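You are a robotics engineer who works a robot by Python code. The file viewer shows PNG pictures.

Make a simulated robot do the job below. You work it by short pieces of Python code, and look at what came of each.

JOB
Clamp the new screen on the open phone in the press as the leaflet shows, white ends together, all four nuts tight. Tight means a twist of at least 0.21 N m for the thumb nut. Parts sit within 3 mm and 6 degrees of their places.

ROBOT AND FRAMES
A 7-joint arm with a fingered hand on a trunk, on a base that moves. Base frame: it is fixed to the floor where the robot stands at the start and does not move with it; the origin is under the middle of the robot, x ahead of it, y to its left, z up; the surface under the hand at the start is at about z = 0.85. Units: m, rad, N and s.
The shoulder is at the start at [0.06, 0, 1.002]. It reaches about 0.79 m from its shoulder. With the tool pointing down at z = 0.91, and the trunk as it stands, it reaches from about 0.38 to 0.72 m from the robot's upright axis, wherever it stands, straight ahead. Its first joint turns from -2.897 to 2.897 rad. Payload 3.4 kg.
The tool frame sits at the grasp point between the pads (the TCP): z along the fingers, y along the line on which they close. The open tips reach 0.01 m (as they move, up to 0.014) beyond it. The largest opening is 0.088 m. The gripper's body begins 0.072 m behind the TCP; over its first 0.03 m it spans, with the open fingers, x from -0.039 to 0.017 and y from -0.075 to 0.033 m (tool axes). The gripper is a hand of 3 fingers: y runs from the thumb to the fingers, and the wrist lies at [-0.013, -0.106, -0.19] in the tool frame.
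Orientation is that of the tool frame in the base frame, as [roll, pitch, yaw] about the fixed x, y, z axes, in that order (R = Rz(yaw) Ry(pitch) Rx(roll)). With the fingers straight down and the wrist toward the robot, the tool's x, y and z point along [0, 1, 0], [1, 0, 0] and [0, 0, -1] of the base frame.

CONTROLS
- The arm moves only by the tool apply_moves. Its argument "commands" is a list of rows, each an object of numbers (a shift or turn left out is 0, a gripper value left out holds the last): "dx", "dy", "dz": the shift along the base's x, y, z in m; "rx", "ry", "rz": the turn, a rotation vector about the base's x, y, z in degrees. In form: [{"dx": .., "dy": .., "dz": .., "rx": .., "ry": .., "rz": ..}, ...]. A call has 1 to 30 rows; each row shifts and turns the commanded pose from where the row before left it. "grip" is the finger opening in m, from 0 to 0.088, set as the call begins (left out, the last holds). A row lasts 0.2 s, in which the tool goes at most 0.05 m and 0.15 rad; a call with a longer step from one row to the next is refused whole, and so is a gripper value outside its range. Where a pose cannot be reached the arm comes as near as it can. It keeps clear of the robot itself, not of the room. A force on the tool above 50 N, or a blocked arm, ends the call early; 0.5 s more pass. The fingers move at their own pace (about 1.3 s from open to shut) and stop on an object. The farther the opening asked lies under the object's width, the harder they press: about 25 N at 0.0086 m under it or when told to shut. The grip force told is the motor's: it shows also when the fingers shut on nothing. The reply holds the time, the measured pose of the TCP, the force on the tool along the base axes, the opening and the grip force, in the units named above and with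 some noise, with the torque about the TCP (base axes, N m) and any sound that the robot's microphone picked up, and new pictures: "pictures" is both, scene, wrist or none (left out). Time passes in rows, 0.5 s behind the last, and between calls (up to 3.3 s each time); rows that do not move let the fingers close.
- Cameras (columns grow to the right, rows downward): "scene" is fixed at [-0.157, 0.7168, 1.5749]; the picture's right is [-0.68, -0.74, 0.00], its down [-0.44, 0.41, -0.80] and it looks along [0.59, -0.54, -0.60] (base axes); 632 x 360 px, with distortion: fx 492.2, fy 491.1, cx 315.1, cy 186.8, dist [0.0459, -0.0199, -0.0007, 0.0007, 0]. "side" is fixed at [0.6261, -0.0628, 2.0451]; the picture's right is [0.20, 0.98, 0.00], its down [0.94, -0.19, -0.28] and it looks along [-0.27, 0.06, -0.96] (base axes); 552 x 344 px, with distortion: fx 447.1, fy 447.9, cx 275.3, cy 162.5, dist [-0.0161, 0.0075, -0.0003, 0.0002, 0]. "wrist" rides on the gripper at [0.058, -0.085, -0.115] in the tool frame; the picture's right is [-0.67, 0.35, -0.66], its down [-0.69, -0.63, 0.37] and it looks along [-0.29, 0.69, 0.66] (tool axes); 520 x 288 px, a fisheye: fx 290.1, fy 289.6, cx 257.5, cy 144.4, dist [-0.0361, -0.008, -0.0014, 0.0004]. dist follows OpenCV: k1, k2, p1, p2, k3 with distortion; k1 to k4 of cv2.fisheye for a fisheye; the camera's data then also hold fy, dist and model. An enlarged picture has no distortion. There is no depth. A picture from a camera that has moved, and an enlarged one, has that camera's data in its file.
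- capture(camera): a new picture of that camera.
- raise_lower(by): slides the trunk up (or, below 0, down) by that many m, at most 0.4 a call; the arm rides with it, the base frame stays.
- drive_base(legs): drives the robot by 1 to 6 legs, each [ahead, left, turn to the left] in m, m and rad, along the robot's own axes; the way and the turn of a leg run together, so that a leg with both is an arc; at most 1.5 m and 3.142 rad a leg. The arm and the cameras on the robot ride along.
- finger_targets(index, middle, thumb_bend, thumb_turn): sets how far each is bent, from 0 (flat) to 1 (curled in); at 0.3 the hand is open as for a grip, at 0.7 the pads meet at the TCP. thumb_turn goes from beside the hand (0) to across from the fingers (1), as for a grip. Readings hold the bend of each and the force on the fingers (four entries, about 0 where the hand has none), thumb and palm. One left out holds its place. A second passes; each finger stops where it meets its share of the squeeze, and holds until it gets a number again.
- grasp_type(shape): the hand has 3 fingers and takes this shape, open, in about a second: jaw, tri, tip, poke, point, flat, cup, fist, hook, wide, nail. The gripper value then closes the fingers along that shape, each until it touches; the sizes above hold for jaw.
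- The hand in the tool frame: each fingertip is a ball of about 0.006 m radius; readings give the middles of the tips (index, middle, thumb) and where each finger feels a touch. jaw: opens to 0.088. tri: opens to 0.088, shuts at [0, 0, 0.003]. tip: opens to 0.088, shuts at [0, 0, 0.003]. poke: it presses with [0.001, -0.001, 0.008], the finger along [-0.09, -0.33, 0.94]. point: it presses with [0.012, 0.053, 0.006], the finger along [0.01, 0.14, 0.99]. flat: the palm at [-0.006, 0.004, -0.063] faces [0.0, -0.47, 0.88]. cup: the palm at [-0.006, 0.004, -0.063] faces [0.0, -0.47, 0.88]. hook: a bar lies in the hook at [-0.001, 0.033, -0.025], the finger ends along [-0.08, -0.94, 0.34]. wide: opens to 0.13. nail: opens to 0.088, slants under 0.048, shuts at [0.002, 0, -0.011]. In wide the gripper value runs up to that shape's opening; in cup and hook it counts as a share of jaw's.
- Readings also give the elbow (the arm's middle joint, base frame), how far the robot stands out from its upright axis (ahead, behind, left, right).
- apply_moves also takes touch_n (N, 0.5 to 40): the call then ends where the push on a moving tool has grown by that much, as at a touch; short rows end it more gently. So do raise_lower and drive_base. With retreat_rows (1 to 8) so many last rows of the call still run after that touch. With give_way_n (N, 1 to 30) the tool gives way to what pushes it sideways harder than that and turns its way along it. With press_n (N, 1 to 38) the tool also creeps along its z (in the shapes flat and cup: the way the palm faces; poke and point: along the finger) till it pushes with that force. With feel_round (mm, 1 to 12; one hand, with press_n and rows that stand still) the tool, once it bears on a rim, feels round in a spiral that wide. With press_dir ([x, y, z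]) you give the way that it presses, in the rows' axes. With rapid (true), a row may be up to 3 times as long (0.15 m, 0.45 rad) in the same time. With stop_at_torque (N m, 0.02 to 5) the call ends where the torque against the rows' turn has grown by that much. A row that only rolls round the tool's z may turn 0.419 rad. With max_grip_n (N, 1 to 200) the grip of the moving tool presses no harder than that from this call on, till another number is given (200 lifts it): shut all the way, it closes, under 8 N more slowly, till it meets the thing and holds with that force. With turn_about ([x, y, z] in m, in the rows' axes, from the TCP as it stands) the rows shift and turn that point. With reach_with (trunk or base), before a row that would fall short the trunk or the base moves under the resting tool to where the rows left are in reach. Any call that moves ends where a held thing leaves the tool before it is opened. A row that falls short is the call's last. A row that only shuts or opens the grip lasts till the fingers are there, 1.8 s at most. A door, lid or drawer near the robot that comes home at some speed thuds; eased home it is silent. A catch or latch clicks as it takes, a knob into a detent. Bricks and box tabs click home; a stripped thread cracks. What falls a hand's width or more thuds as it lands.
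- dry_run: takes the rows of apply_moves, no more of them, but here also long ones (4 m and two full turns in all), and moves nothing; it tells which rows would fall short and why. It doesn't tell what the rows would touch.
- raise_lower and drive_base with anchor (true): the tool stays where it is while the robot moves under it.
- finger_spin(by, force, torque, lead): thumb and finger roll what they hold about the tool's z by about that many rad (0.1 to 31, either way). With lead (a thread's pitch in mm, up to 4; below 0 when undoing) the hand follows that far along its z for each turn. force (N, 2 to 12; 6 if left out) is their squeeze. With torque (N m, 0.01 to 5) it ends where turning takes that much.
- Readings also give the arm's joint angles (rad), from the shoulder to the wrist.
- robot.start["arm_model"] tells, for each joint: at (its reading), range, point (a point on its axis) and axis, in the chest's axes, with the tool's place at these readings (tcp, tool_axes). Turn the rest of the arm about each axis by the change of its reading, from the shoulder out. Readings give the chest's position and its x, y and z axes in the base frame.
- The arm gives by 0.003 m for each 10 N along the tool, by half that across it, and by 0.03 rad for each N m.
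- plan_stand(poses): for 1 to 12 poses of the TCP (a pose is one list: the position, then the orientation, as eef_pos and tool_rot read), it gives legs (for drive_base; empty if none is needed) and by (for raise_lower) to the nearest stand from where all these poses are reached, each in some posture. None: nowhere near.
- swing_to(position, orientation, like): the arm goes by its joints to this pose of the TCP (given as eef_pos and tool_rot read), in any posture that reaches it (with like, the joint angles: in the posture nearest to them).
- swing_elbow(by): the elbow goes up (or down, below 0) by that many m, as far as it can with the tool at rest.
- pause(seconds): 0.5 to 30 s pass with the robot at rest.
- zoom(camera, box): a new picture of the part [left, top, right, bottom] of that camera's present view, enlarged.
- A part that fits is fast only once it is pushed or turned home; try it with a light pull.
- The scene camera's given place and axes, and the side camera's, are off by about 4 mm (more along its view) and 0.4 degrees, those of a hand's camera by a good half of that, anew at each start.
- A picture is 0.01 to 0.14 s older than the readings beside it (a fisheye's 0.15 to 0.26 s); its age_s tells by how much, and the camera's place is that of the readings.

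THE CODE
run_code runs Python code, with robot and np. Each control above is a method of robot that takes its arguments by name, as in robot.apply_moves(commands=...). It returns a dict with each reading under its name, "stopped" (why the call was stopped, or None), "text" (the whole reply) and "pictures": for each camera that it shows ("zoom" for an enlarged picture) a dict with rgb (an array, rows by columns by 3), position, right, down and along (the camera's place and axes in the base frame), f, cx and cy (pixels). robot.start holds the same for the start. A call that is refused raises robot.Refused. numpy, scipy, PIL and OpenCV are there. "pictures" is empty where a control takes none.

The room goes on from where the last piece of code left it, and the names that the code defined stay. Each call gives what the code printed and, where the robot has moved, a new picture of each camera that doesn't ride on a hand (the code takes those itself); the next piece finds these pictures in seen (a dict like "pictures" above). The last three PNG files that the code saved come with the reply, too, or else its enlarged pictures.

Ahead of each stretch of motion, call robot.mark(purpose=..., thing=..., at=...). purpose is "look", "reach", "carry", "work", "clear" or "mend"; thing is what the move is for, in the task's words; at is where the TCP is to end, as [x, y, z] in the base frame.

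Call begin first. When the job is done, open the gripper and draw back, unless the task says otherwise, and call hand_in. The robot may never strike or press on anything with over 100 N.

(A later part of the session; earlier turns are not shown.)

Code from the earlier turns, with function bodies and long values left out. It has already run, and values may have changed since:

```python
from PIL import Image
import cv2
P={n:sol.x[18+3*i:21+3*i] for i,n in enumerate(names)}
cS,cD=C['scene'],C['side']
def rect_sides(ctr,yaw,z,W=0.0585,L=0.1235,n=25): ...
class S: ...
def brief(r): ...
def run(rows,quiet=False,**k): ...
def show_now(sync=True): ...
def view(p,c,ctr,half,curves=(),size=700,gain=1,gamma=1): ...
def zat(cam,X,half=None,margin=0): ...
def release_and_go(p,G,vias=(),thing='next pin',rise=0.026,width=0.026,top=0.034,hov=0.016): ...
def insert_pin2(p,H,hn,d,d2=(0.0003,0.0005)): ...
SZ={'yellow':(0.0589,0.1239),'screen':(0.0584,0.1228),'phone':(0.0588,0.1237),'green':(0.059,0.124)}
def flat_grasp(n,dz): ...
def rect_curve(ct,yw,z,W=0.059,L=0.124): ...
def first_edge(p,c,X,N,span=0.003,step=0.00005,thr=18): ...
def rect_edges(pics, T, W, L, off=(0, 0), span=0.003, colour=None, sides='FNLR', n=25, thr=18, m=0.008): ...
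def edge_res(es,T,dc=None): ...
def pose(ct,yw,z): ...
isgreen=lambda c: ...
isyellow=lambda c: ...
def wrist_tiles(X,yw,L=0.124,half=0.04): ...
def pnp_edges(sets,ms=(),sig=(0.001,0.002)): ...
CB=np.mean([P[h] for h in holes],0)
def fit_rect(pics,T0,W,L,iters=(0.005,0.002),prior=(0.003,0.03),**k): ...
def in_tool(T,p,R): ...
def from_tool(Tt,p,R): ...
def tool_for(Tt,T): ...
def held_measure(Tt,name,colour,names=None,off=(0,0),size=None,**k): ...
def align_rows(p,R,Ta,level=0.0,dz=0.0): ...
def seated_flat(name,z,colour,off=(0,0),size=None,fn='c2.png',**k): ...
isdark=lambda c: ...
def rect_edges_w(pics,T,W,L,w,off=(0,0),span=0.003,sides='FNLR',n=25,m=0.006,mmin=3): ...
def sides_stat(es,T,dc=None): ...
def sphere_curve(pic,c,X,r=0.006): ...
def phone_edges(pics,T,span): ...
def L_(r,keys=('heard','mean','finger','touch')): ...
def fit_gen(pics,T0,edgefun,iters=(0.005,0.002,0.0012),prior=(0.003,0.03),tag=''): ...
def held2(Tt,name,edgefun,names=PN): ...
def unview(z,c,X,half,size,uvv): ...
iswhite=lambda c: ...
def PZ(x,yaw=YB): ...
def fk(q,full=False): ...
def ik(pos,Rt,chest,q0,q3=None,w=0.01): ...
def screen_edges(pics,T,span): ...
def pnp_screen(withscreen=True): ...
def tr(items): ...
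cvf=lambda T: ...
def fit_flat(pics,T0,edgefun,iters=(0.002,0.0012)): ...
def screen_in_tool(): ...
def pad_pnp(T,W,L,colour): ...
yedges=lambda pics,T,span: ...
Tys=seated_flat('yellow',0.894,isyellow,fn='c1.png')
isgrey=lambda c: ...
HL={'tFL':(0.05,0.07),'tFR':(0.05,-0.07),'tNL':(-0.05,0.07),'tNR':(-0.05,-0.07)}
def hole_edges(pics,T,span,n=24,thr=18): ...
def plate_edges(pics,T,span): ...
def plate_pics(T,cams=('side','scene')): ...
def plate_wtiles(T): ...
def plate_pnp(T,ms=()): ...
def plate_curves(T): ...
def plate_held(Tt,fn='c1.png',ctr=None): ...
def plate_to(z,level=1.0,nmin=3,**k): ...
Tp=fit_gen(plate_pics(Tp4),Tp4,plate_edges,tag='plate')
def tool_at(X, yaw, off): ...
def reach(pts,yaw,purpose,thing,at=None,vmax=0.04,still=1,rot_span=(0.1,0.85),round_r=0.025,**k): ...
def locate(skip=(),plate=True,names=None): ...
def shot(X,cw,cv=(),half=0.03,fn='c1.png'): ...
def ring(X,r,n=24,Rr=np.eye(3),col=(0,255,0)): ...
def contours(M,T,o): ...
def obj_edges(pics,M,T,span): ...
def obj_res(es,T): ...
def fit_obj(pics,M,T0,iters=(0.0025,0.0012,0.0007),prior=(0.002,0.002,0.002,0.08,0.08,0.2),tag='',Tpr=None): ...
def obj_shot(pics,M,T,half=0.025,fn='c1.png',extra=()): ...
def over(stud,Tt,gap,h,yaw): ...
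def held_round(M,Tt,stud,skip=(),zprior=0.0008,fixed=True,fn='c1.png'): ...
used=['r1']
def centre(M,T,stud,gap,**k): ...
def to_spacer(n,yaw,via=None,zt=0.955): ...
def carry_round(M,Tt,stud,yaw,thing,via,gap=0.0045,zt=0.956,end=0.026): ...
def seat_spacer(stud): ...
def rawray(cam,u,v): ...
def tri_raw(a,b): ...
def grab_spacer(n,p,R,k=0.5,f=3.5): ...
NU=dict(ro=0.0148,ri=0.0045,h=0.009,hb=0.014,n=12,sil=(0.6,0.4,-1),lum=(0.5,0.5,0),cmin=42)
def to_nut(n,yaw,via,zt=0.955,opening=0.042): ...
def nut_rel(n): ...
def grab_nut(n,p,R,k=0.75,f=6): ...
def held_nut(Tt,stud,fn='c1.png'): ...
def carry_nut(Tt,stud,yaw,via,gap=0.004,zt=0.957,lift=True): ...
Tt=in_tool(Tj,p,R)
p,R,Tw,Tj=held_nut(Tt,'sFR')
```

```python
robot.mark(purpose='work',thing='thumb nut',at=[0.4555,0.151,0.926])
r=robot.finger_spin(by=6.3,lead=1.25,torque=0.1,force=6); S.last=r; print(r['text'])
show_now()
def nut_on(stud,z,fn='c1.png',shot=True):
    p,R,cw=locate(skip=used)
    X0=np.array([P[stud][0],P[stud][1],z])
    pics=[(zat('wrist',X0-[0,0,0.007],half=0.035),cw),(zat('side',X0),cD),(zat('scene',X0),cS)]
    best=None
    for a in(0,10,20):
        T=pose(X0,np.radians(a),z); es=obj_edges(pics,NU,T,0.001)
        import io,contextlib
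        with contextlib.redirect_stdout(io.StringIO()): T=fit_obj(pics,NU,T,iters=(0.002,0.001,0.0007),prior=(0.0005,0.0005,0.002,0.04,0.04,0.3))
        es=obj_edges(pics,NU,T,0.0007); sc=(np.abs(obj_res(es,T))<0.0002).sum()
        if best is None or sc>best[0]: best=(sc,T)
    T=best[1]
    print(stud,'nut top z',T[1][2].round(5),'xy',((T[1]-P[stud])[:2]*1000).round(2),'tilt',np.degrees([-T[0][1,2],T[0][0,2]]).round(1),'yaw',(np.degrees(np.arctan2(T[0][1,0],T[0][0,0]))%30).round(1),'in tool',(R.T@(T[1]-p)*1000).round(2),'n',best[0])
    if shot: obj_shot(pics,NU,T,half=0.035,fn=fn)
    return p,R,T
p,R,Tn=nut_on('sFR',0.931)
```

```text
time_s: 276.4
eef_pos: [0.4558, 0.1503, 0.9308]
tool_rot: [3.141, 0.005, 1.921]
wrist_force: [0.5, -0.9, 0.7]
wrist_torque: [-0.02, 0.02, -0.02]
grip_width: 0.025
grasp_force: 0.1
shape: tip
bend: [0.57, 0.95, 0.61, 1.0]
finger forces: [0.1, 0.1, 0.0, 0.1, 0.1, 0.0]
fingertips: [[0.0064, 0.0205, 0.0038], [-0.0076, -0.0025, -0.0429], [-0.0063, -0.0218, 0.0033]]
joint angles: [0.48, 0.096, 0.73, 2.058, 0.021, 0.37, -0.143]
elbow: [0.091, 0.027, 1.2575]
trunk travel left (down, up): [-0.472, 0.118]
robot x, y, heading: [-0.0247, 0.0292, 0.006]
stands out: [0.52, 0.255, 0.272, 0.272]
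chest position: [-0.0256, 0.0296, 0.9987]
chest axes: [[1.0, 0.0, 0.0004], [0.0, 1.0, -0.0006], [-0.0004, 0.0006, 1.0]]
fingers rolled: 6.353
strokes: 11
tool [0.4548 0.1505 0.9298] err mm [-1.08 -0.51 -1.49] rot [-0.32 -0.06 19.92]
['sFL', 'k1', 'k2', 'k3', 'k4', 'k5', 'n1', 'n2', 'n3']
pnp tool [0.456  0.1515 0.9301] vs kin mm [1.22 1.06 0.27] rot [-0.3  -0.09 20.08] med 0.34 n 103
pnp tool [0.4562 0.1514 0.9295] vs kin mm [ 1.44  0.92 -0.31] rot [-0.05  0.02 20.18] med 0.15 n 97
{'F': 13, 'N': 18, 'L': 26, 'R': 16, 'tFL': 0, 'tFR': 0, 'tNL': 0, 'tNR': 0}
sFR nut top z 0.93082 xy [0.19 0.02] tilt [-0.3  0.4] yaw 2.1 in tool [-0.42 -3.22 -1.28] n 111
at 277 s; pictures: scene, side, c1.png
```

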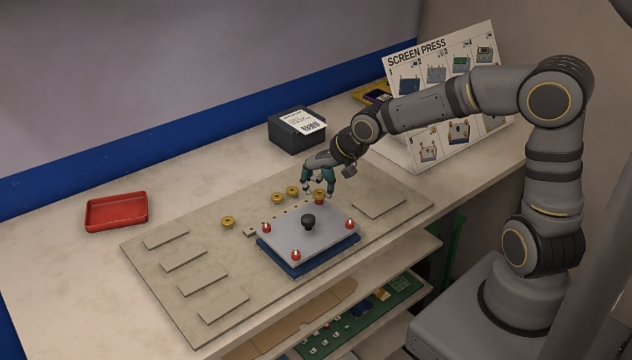

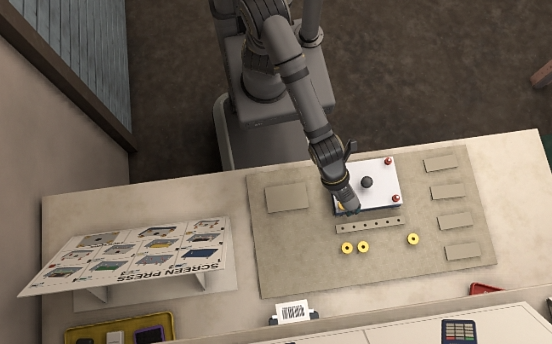

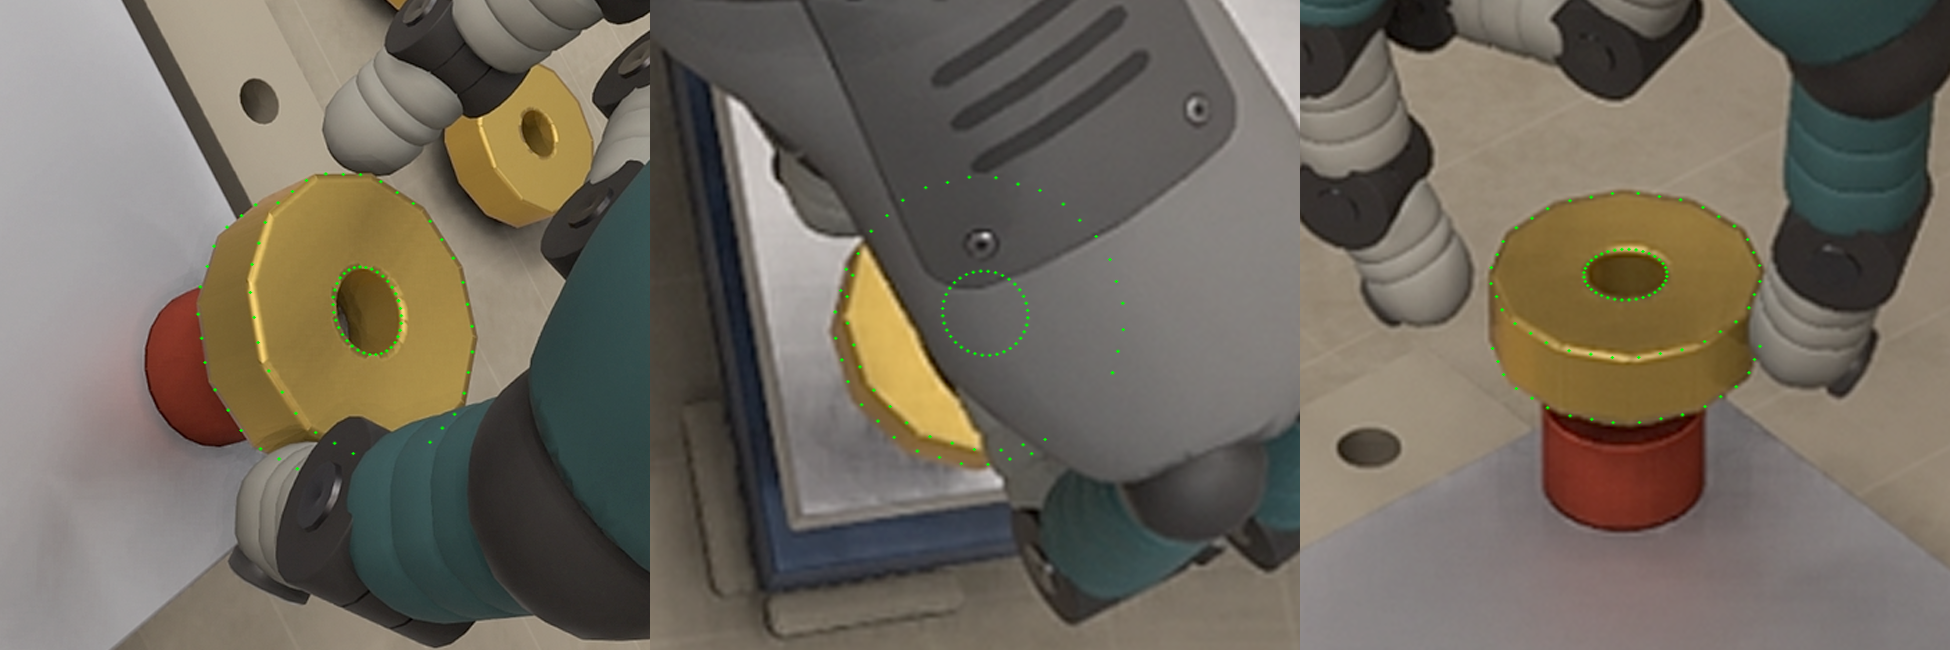

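```python
def spin(by,torque,force=6):
    r=robot.finger_spin(by=by,lead=1.25,torque=torque,force=force); S.last=r
    print([l for l in r['text'].split('\n') if not l.startswith(('tool_rot','shape','bend','joint','elbow','trunk','robot','stands','chest'))], r['stopped'])
    show_now(); return r
spin(22,0.08)
p,R,Tn=nut_on('sFR',0.9275)
Tq=fit_gen(plate_pics(Tp),Tp,plate_edges,tag='plate')
```

```text
['time_s: 337.9', 'eef_pos: [0.4541, 0.151, 0.9269]', 'wrist_force: [-0.6, 0.7, 0.9]', 'mean force: [-1.58, -0.05, 0.14]', 'wrist_torque: [-0.02, 0.0, 0.0]', 'grip_width: 0.0339', 'grasp_force: 0.1', 'finger forces: [0.0, 0.0, 0.0, 0.0, 0.1, 0.1]', 'fingertips: [[-0.0005, 0.0223, 0.0035], [-0.0065, -0.001, -0.0389], [0.0017, -0.0245, 0.0032]]', 'fingers rolled: 19.443', 'strokes: 30'] None
tool [0.4555 0.1512 0.9262] err mm [ 0.71  0.71 -3.61] rot [-0.22  0.02 19.94]
['sFR', 'k1', 'k2', 'k3', 'k4', 'k5', 'n1', 'n2']
pnp tool [0.4558 0.152  0.926 ] vs kin mm [ 0.34  0.83 -0.22] rot [-0.5  -0.53 20.02] med 1.99 n 88
pnp tool [0.4558 0.1519 0.9259] vs kin mm [ 0.35  0.78 -0.32] rot [-0.43 -0.52 20.02] med 1.12 n 72
{'F': 0, 'N': 17, 'L': 15, 'R': 15, 'tFL': 0, 'tFR': 3, 'tNL': 0, 'tNR': 0}
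sFR nut top z 0.92633 xy [-0.06  0.35] tilt [-0.4  0.1] yaw 29.2 in tool [-0.71 -3.17 -0.44] n 99
plate fit [0.4085 0.2233 0.9042] rpy [ 0.21  5.31 -3.48] {'F': (82, 84), 'N': (85, 87), 'L': (87, 88), 'R': (17, 27)}
at 338 s; pictures: scene, side, c1.png
```

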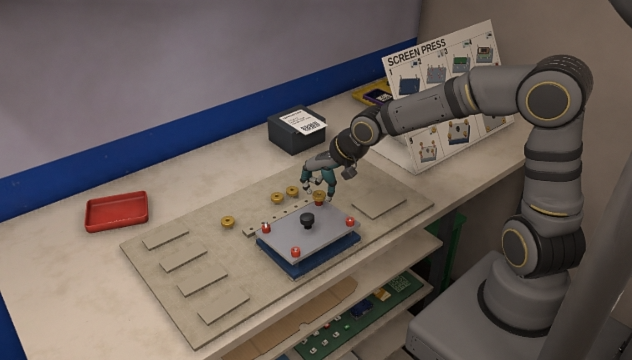

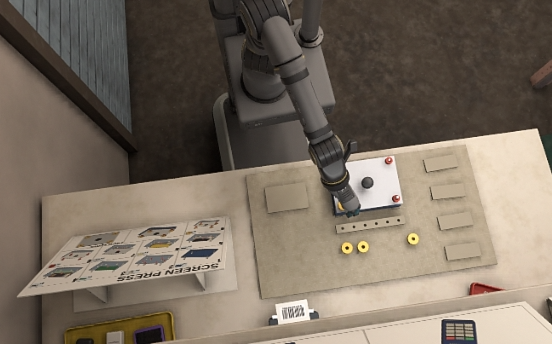

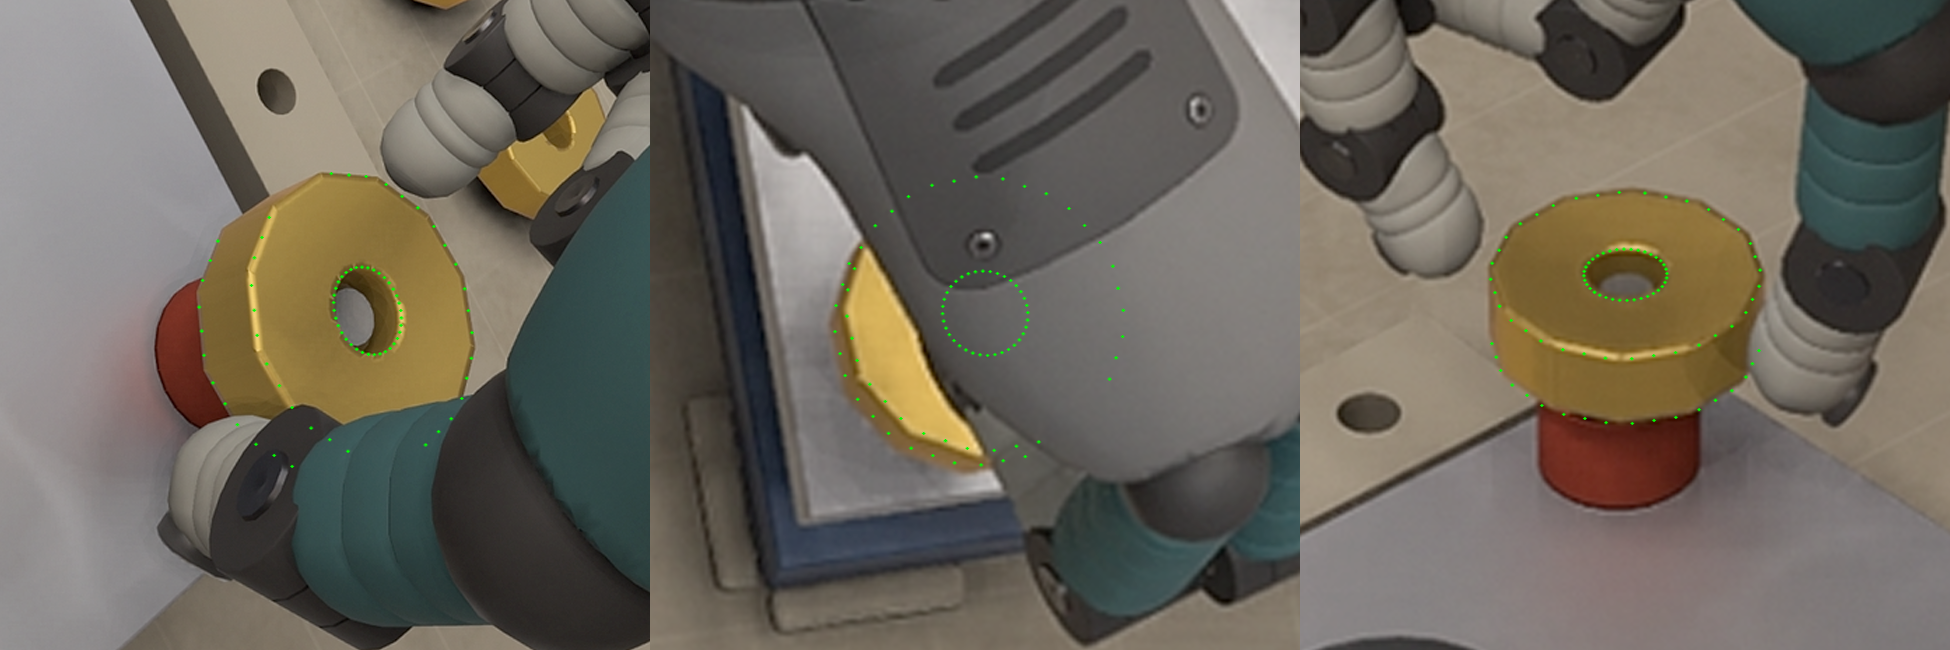

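```python
X=np.array([CB[0]-0.02,CB[1],0.895])
a=zat('scene',X+[0,0.04,0]); b=zat('scene',X-[0,0.04,0])
cv=[(np.vstack([v[0] for v in rect_sides((0,0),0,0,*SZ['yellow'],n=30).values()])@Tys[0].T+Tys[1],(255,0,0))]
Image.fromarray(np.hstack([view(a,cS,X+[0,0.04,0],0.06,[],size=900,gamma=0.55),view(b,cS,X-[0,0.04,0],0.06,[],size=900,gamma=0.55)])).save('c1.png')
Image.fromarray(cv2.resize(S.w['rgb'],None,fx=2.5,fy=2.5,interpolation=cv2.INTER_CUBIC)).save('c2.png')
```

```text
at 338 s; pictures: c1.png, c2.png
```

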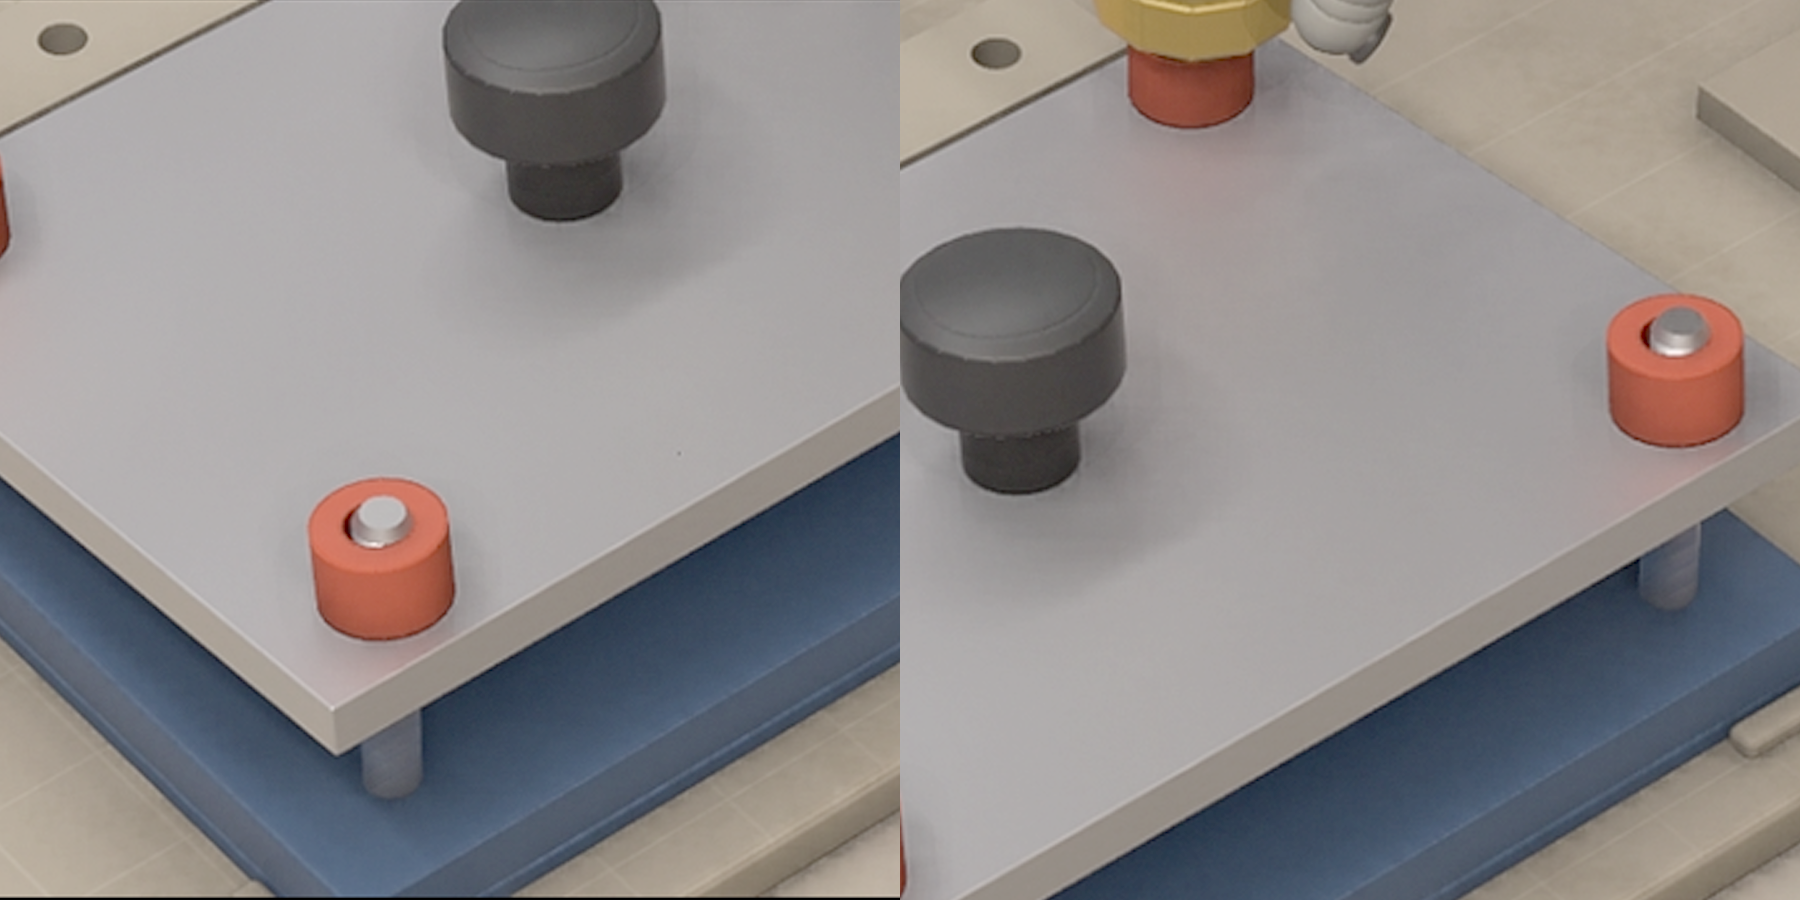

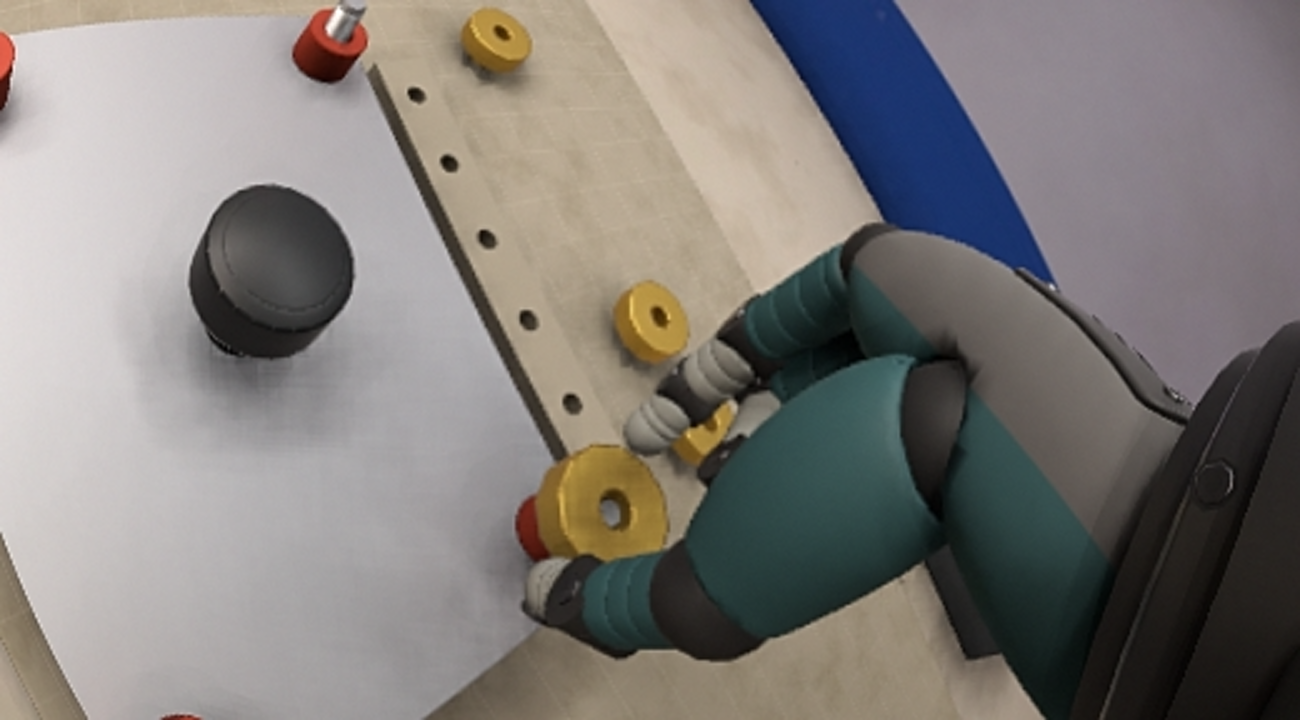

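```python
robot.mark(purpose='mend',thing='thumb nut',at=[0.4555,0.151,0.9272])
def spin(by,torque=None,force=6,lead=1.45):
    k=dict(by=by,lead=lead*np.sign(by),force=force)
    if torque: k['torque']=torque
    r=robot.finger_spin(**k); S.last=r
    print([l for l in r['text'].split('\n') if not l.startswith(('tool_rot','shape','bend','joint','elbow','trunk','robot','stands','chest'))], r['stopped'])
    show_now(); return r
spin(-4.2)
def plate_now(T0=None):
    global Tp
    T=fit_gen(plate_pics(Tp),T0 or Tp,plate_edges,iters=(0.006,0.004,0.002,0.0012),prior=(0.003,0.08),tag='plate'); Tp=T
    print('plate top at studs',{k:round((T[1]+T[0]@[h[0],h[1],0])[2],4) for k,h in HL.items()})
plate_now()
p,R,Tn=nut_on('sFR',0.9275)
```

```text
['time_s: 341.1', 'eef_pos: [0.454, 0.1509, 0.9267]', 'wrist_force: [-0.2, -0.2, 0.0]', 'mean force: [-0.28, -0.12, -0.08]', 'wrist_torque: [0.01, 0.03, 0.01]', 'grip_width: 0.024', 'grasp_force: 6.0', 'finger forces: [5.1, 0.2, 0.1, 0.0, 5.5, 0.0]', 'fingertips: [[-0.0005, 0.016, 0.0033], [-0.0072, -0.0035, -0.049], [0.0003, -0.0196, 0.0016]]', 'touch: [[-0.0006, 0.0131, 0.0027], -, [-0.0001, -0.0146, 0.0014]]', 'fingers rolled: 0.0', 'strokes: 0', 'stopped: the wrist has no room to roll'] the wrist has no room to roll
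tool [0.4554 0.1511 0.926 ] err mm [-0.11 -0.12 -0.2 ] rot [-0.21  0.02 19.93]
plate fit [0.4085 0.2233 0.9041] rpy [ 0.16  5.13 -3.5 ] {'F': (82, 85), 'N': (85, 86), 'L': (88, 88), 'R': (23, 30)}
plate top at studs {'tFL': np.float64(0.8998), 'tFR': np.float64(0.8994), 'tNL': np.float64(0.9087), 'tNR': np.float64(0.9083)}
['sFR', 'k1', 'k2', 'k3', 'k4', 'k5', 'n1', 'n2']
pnp tool [0.456  0.1514 0.9261] vs kin mm [0.57 0.36 0.03] rot [-0.12 -0.16 20.12] med 0.29 n 104
pnp tool [0.456  0.1514 0.9259] vs kin mm [ 0.6   0.33 -0.15] rot [-0.05 -0.13 20.15] med 0.21 n 101
{'F': 13, 'N': 16, 'L': 28, 'R': 17, 'tFL': 0, 'tFR': 5, 'tNL': 0, 'tNR': 0}
sFR nut top z 0.92612 xy [0.21 0.04] tilt [-0.5 -0. ] yaw 0.5 in tool [-0.49 -2.98 -0.25] n 99
at 341 s; pictures: scene, side, c1.png
```

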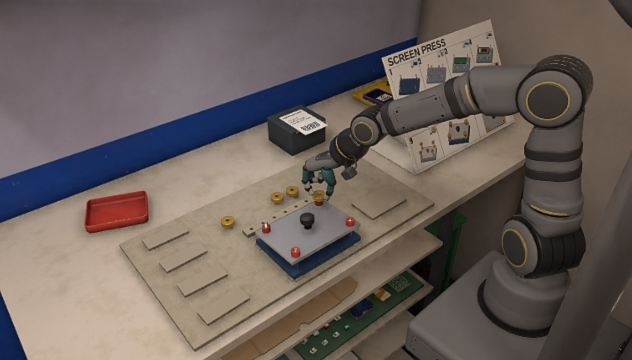

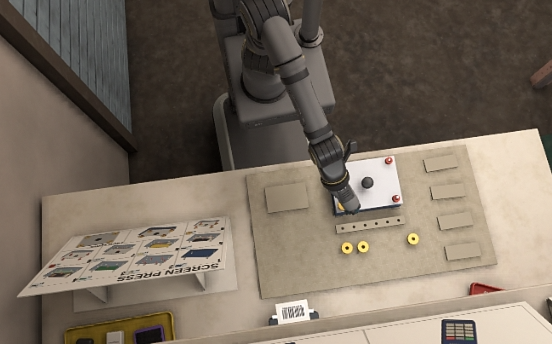

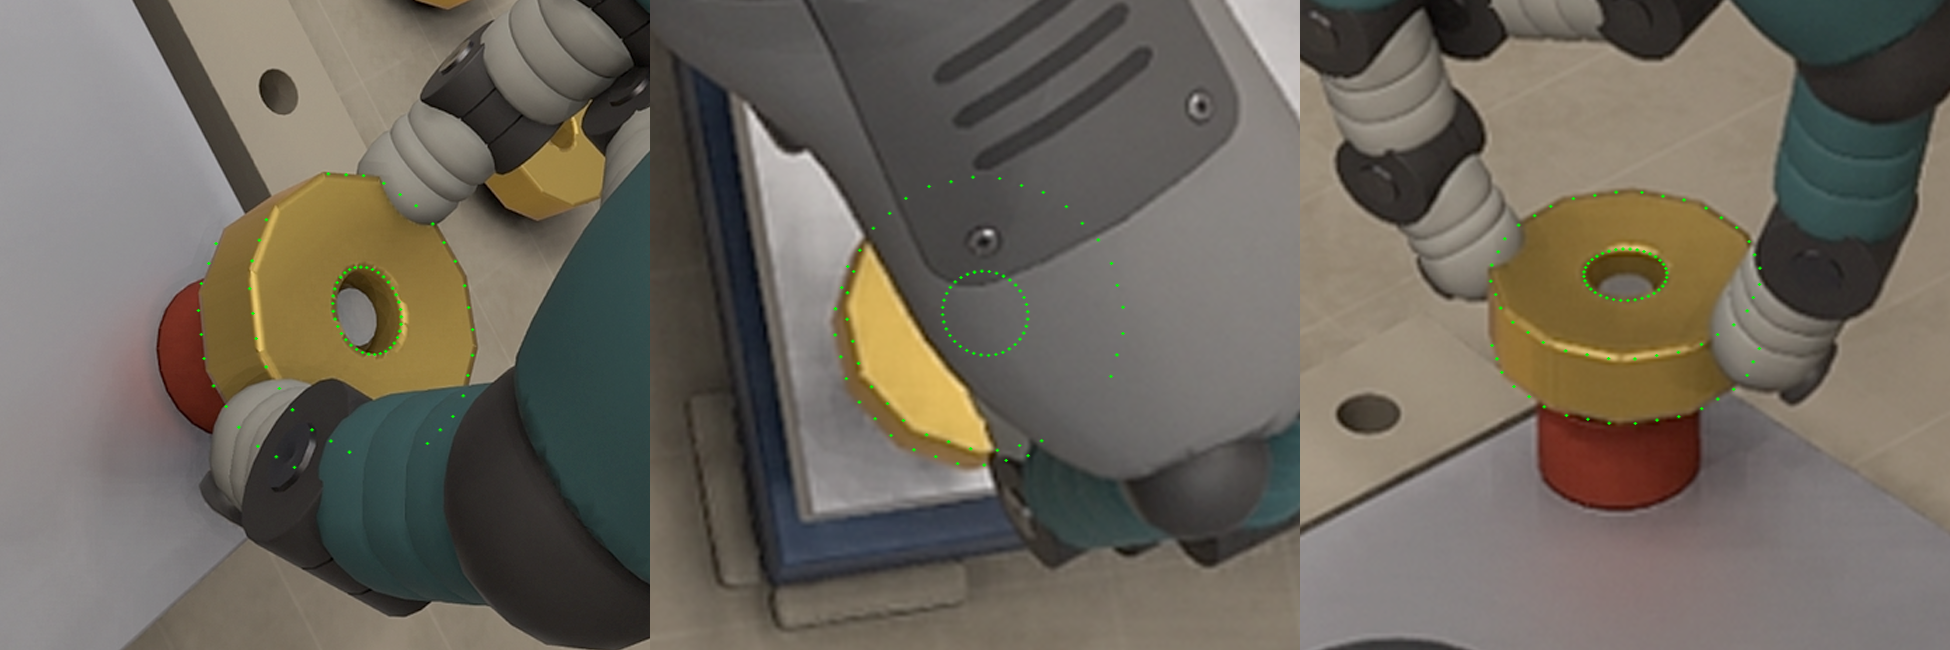

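```python
print(S.last['text'])
for sg in(1,-1):
    t=robot.dry_run(commands=[dict(rz=sg*10.0)]*14)['text']; print(sg,t[:900])
q=np.array(S.last['joint angles'] if 'joint angles' in S.last else S.last['joint_angles']); print(q, list(S.last.keys()))
```

```text
time_s: 341.1
eef_pos: [0.454, 0.1509, 0.9267]
tool_rot: [3.141, 0.005, 1.921]
wrist_force: [-0.2, -0.2, 0.0]
mean force: [-0.28, -0.12, -0.08]
wrist_torque: [0.01, 0.03, 0.01]
grip_width: 0.024
grasp_force: 6.0
shape: tip
bend: [0.6, 1.0, 0.58, 1.0]
finger forces: [5.1, 0.2, 0.1, 0.0, 5.5, 0.0]
fingertips: [[-0.0005, 0.016, 0.0033], [-0.0072, -0.0035, -0.049], [0.0003, -0.0196, 0.0016]]
touch: [[-0.0006, 0.0131, 0.0027], -, [-0.0001, -0.0146, 0.0014]]
joint angles: [0.473, 0.105, 0.724, 2.063, 0.007, 0.36, -0.133]
elbow: [0.0923, 0.0238, 1.2565]
trunk travel left (down, up): [-0.472, 0.118]
robot x, y, heading: [-0.0248, 0.0292, 0.006]
stands out: [0.52, 0.255, 0.272, 0.272]
chest position: [-0.0257, 0.0296, 0.9987]
chest axes: [[1.0, 0.0, 0.0004], [0.0, 1.0, -0.0006], [-0.0004, 0.0006, 1.0]]
fingers rolled: 0.0
strokes: 0
stopped: the wrist has no room to roll
1 every row is in reach
fingertips at the last pose, as now bent (base frame): [[0.44, 0.157, 0.923], [0.46, 0.157, 0.975], [0.474, 0.145, 0.924]]
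-1 every row is in reach
fingertips at the last pose, as now bent (base frame): [[0.447, 0.137, 0.923], [0.451, 0.157, 0.975], [0.465, 0.169, 0.924]]
[ 0.473  0.105  0.724  2.063  0.007  0.36  -0.133] ['stopped', 'text', 'time_s', 'eef_pos', 'tool_rot', 'wrist_force', 'mean force', 'wrist_torque', 'grip_width', 'grasp_force', 'shape', 'bend', 'finger forces', 'fingertips', 'touch', 'joint angles', 'elbow', 'trunk travel left (down, up)', 'robot x, y, heading', 'stands out', 'chest position', 'chest axes', 'fingers rolled', 'strokes', 'pictures']
at 341 s; pictures: scene, side
```

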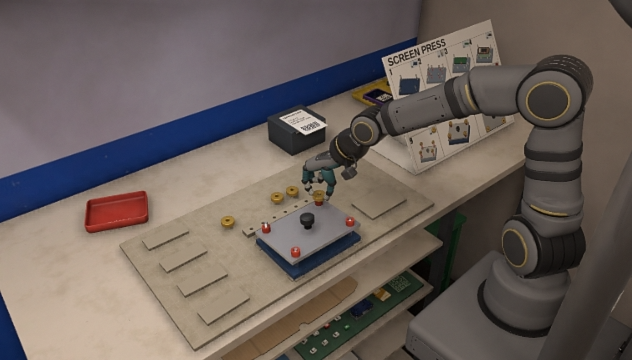

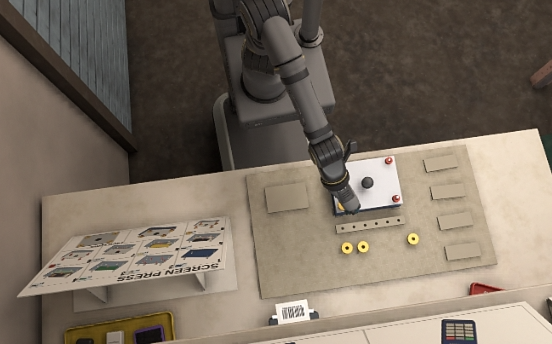

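```python
for pp_,RR_,r in S.log[-32:]:
    print(r['time_s'],r['eef_pos'],round(np.degrees(r['tool_rot'][2])-90,1),r['shape'],r['joint angles'],r.get("joints allow a turn about the tool's z of"))
```

```text
197.4 [0.3639, 0.2967, 0.9379] -3.3 jaw [-0.403, 0.103, 0.478, 2.004, -0.817, 0.803, 1.442] [2.094, -0.524]
198.3 [0.3661, 0.2996, 0.9364] -3.4 jaw [-0.41, 0.12, 0.478, 1.991, -0.829, 0.808, 1.452] [1.92, -0.524]
199.0 [0.3669, 0.2989, 0.9371] -3.4 jaw [-0.407, 0.119, 0.476, 1.995, -0.829, 0.805, 1.45] [1.92, -0.524]
200.8 [0.3664, 0.2994, 0.9134] -3.3 jaw [-0.424, 0.161, 0.468, 2.028, -0.904, 0.768, 1.539] [2.094, -0.524]
202.6 [0.3665, 0.2994, 0.9132] -3.3 jaw [-0.424, 0.161, 0.468, 2.028, -0.904, 0.768, 1.539] [2.094, -0.524]
206.0 [0.6427, 0.1851, 0.8733] -3.3 jaw [-0.105, 0.888, 0.335, 1.07, -0.726, 0.682, 0.749] [0.698, -1.047]
207.6 [0.6396, 0.1852, 0.871] -3.5 jaw [-0.108, 0.88, 0.33, 1.089, -0.73, 0.674, 0.761] [0.698, -1.047]
210.2 [0.4648, 0.295, 0.9372] -3.3 jaw [-0.351, 0.365, 0.387, 1.679, -0.831, 0.782, 1.248] [1.396, -2.443]
211.3 [0.4659, 0.2942, 0.9275] -3.3 jaw [-0.356, 0.375, 0.377, 1.693, -0.85, 0.763, 1.271] [1.396, -2.443]
212.6 [0.4654, 0.2935, 0.9113] -3.3 jaw [-0.372, 0.4, 0.358, 1.716, -0.888, 0.73, 1.319] [1.571, -2.443]
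214.4 [0.4653, 0.2936, 0.9113] -3.3 jaw [-0.372, 0.398, 0.358, 1.716, -0.888, 0.73, 1.319] [1.571, -2.443]
218.5 [0.6071, -0.083, 0.8741] -25.0 jaw [0.284, 0.674, 0.173, 1.4, -0.559, 0.506, 0.665] [1.222, -1.396]
220.0 [0.6061, -0.082, 0.8703] -24.9 jaw [0.281, 0.677, 0.168, 1.403, -0.562, 0.499, 0.67] [1.222, -1.396]
223.2 [0.4562, 0.1542, 0.9373] 20.1 jaw [0.541, 0.094, 0.799, 2.042, 0.009, 0.391, -0.124] [0.0, -2.443]
224.3 [0.4546, 0.1541, 0.9352] 20.1 jaw [0.546, 0.091, 0.801, 2.049, 0.019, 0.386, -0.136] [0.0, -2.443]
226.2 [0.4544, 0.1536, 0.9128] 20.1 jaw [0.497, 0.143, 0.761, 2.084, -0.075, 0.311, -0.059] [0.0, -2.618]
227.8 [0.4549, 0.1535, 0.9129] 20.1 jaw [0.496, 0.145, 0.761, 2.08, -0.077, 0.312, -0.059] [0.0, -2.618]
230.2 [0.5282, 0.0143, 0.8767] 20.1 jaw [0.757, 0.508, 0.723, 1.806, -0.019, 0.367, -0.534] [2.793, -1.745]
231.7 [0.5278, 0.0135, 0.8726] 20.1 jaw [0.757, 0.515, 0.721, 1.812, -0.021, 0.356, -0.538] [2.793, -1.745]
234.8 [0.353, 0.1628, 0.94] 20.1 jaw [0.52, -0.443, 0.761, 2.409, 0.749, 0.503, -0.621] [0.0, -3.665]
235.6 [0.3545, 0.1625, 0.9369] 20.1 jaw [0.524, -0.424, 0.77, 2.409, 0.747, 0.485, -0.627] [0.0, -3.665]
236.6 [0.3552, 0.1634, 0.9287] 20.1 jaw [0.52, -0.401, 0.784, 2.421, 0.75, 0.449, -0.628] [0.175, -3.665]
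238.0 [0.3546, 0.1647, 0.9125] 20.1 jaw [0.51, -0.349, 0.796, 2.447, 0.763, 0.372, -0.651] [0.175, -3.84]
239.8 [0.3546, 0.1647, 0.9124] 20.1 jaw [0.51, -0.349, 0.796, 2.447, 0.763, 0.372, -0.651] [0.175, -3.84]
240.9 [0.3544, 0.164, 0.9537] 20.1 jaw [0.518, -0.463, 0.744, 2.372, 0.714, 0.553, -0.586] [0.0, -3.491]
244.9 [0.5998, 0.0375, 0.8769] 20.1 tip [0.48, 0.716, 0.572, 1.435, -0.169, 0.485, -0.367] [1.92, -1.047]
246.4 [0.598, 0.0384, 0.8749] 20.1 tip [0.482, 0.712, 0.572, 1.447, -0.169, 0.476, -0.367] [1.92, -1.047]
247.5 [0.596, 0.0379, 0.9027] 20.1 tip [0.49, 0.67, 0.588, 1.421, -0.152, 0.543, -0.365] [1.92, -1.047]
249.5 [0.4555, 0.1506, 0.9432] 20.1 tip [0.492, 0.075, 0.738, 2.039, 0.052, 0.407, -0.166] [0.0, -2.443]
250.6 [0.4559, 0.1497, 0.9383] 20.1 tip [0.492, 0.079, 0.737, 2.046, 0.052, 0.396, -0.169] [0.0, -2.443]
252.4 [0.4554, 0.1502, 0.932] 20.1 tip [0.483, 0.093, 0.731, 2.054, 0.028, 0.375, -0.15] [0.0, 0.0]
253.9 [0.4554, 0.1503, 0.9317] 20.1 tip [0.482, 0.094, 0.731, 2.054, 0.024, 0.375, -0.147] [0.0, 0.0]
at 341 s; pictures: none, as the robot has not moved
```

```python
def spin(by,torque=None,force=6,lead=1.45):
    k=dict(by=by,force=force)
    if lead: k['lead']=float(lead*np.sign(by))
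    if torque: k['torque']=torque
    r=robot.finger_spin(**k); S.last=r
    print([l for l in r['text'].split('\n') if not l.startswith(('tool_rot','shape','bend','elbow','trunk','robot','stands','chest'))], r['stopped'])
    show_now(); return r
spin(-4.2,torque=0.1,lead=None)
plate_now()
p,R,Tn=nut_on('sFR',0.9275)
```

```text
['time_s: 406.1', 'eef_pos: [0.4558, 0.1534, 0.9262]', 'wrist_force: [-0.6, 0.2, 0.5]', 'wrist_torque: [0.02, -0.03, 0.0]', 'grip_width: 0.0441', 'grasp_force: 0.1', 'finger forces: [0.0, 0.0, 0.0, 0.0, 0.0, 0.0]', 'fingertips: [[-0.0002, 0.0278, 0.0029], [-0.0082, -0.0027, -0.04], [0.0001, -0.0283, 0.0012]]', 'joint angles: [0.099, 0.087, 0.454, 2.065, -0.586, 0.445, 0.801]', 'fingers rolled: -4.102', 'strokes: 9', 'stopped: it turns too hard, or the strokes slip, at about 0.09 N m'] it turns too hard, or the strokes slip, at about 0.09 N m
tool [0.4549 0.1539 0.9263] err mm [-0.49  2.88  0.26] rot [ 0.01 -0.13 -0.06]
plate fit [0.4087 0.2219 0.9016] rpy [ 0.08 -0.02 -3.42] {'F': (50, 81), 'N': (71, 72), 'L': (88, 88), 'R': (40, 46)}
plate top at studs {'tFL': np.float64(0.9017), 'tFR': np.float64(0.9015), 'tNL': np.float64(0.9017), 'tNR': np.float64(0.9015)}
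['sFL', 'k1', 'k2', 'k3', 'k4', 'k5', 'k6', 'n2', 'n3']
pnp tool [0.4555 0.1529 0.9268] vs kin mm [ 0.62 -1.01  0.56] rot [ 0.1  -0.38  0.2 ] med 0.28 n 45
pnp tool [0.4555 0.1529 0.9268] vs kin mm [ 0.62 -1.03  0.54] rot [ 0.1  -0.4   0.21] med 0.27 n 45
{'F': 10, 'N': 0, 'L': 10, 'R': 1, 'tFL': 0, 'tFR': 0, 'tNL': 0, 'tNR': 0}
sFR nut top z 0.92757 xy [ 0.2  -0.16] tilt [ 0.2 -0.9] yaw 13.4 in tool [-3.19 -2.17 -0.77] n 108
at 406 s; pictures: scene, side, c1.png
```

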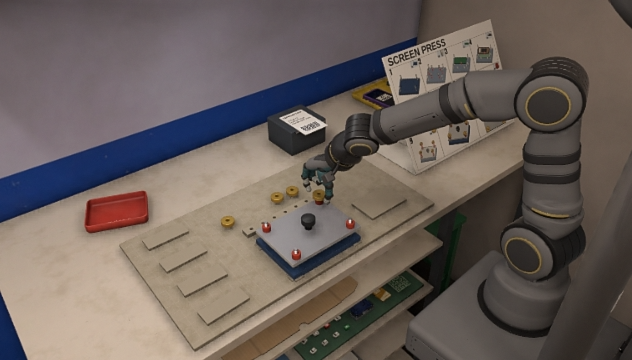

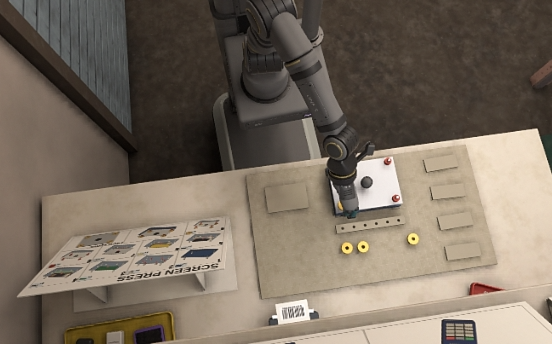

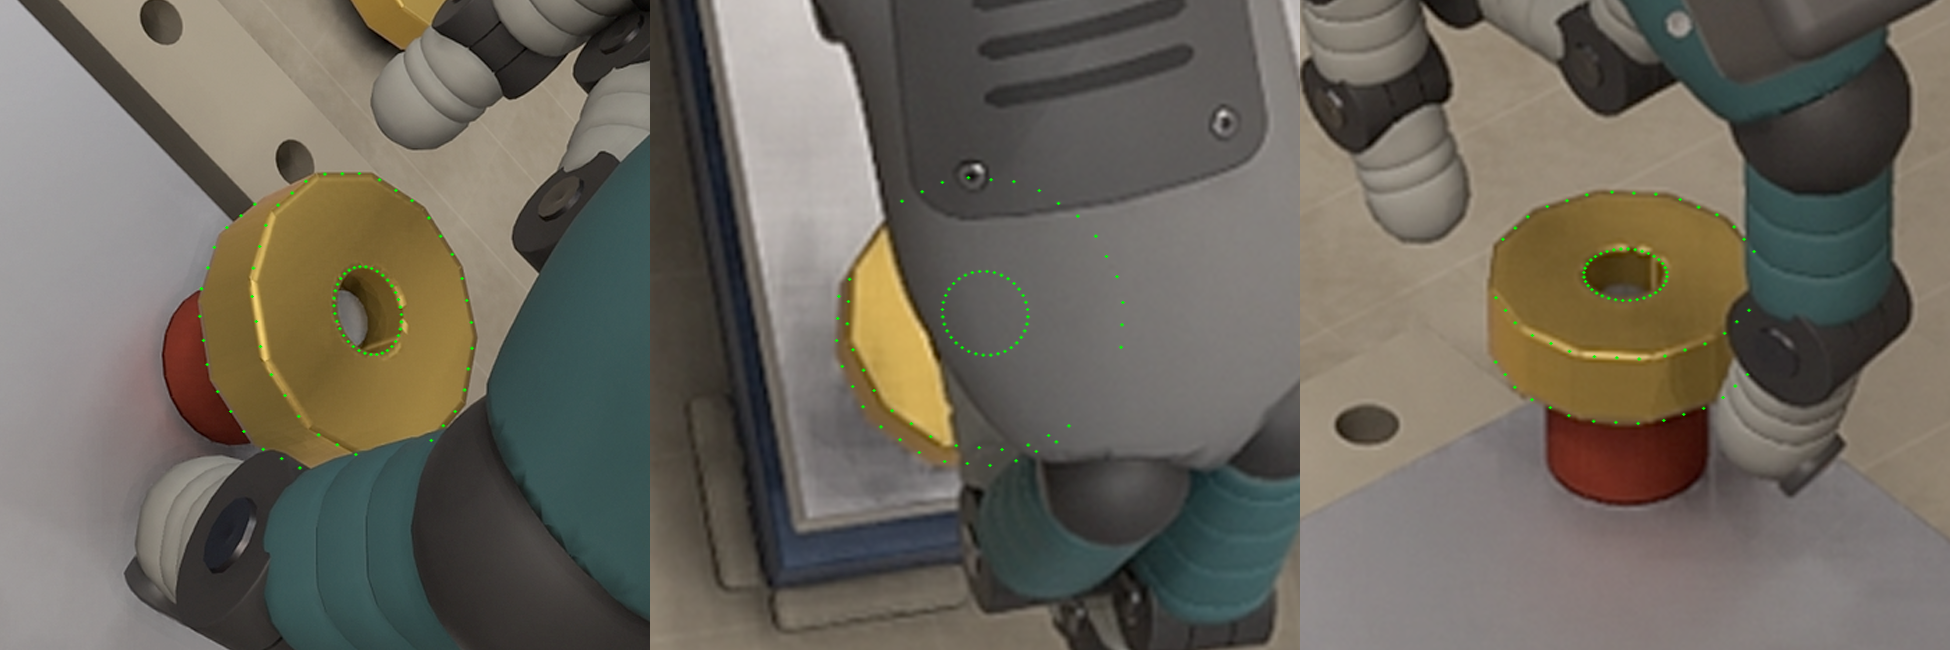

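```python
p,R,cw=to_nut('n2',13,[[0.50,0.165,0.953]],zt=0.953,opening=0.041); L_(S.last)
```

```text
t 408.0 pos [0.5651, 0.1826, 0.8764] cmd [0.565  0.1821 0.8766] rot [-0.53  0.09 13.13] F [0.5, -0.5, 0.5] T [0.01, 0.02, -0.01] w 0.0409 gf 0.0 stop None
tool [0.5651 0.1833 0.8777] err mm [0.11 1.17 1.05] rot [-0.45 -0.11 13.13]
['k1', 'k2', 'n1']
pnp n 3 tool [0.5667 0.1815 0.8785] vs kin mm [ 1.6  -1.79  0.8 ] rot [-0.48 -0.1  13.2 ] rms 1.11
nut in tool [ 1.03 -3.53  3.04]
wrist top [0.5637 0.1821 0.875 ] tilt [-0.5 -1. ] inl [(58, 78)]
wrist-only in tool [ 1.27 -2.79  3.49]
['finger forces: [0.0, 0.0, 0.0, 0.0, 0.1, 0.0]', 'fingertips: [[0.0, 0.0274, 0.0035], [-0.0081, -0.0033, -0.0396], [0.0004, -0.0264, 0.0022]]']
at 408 s; pictures: scene, side, c1.png
```

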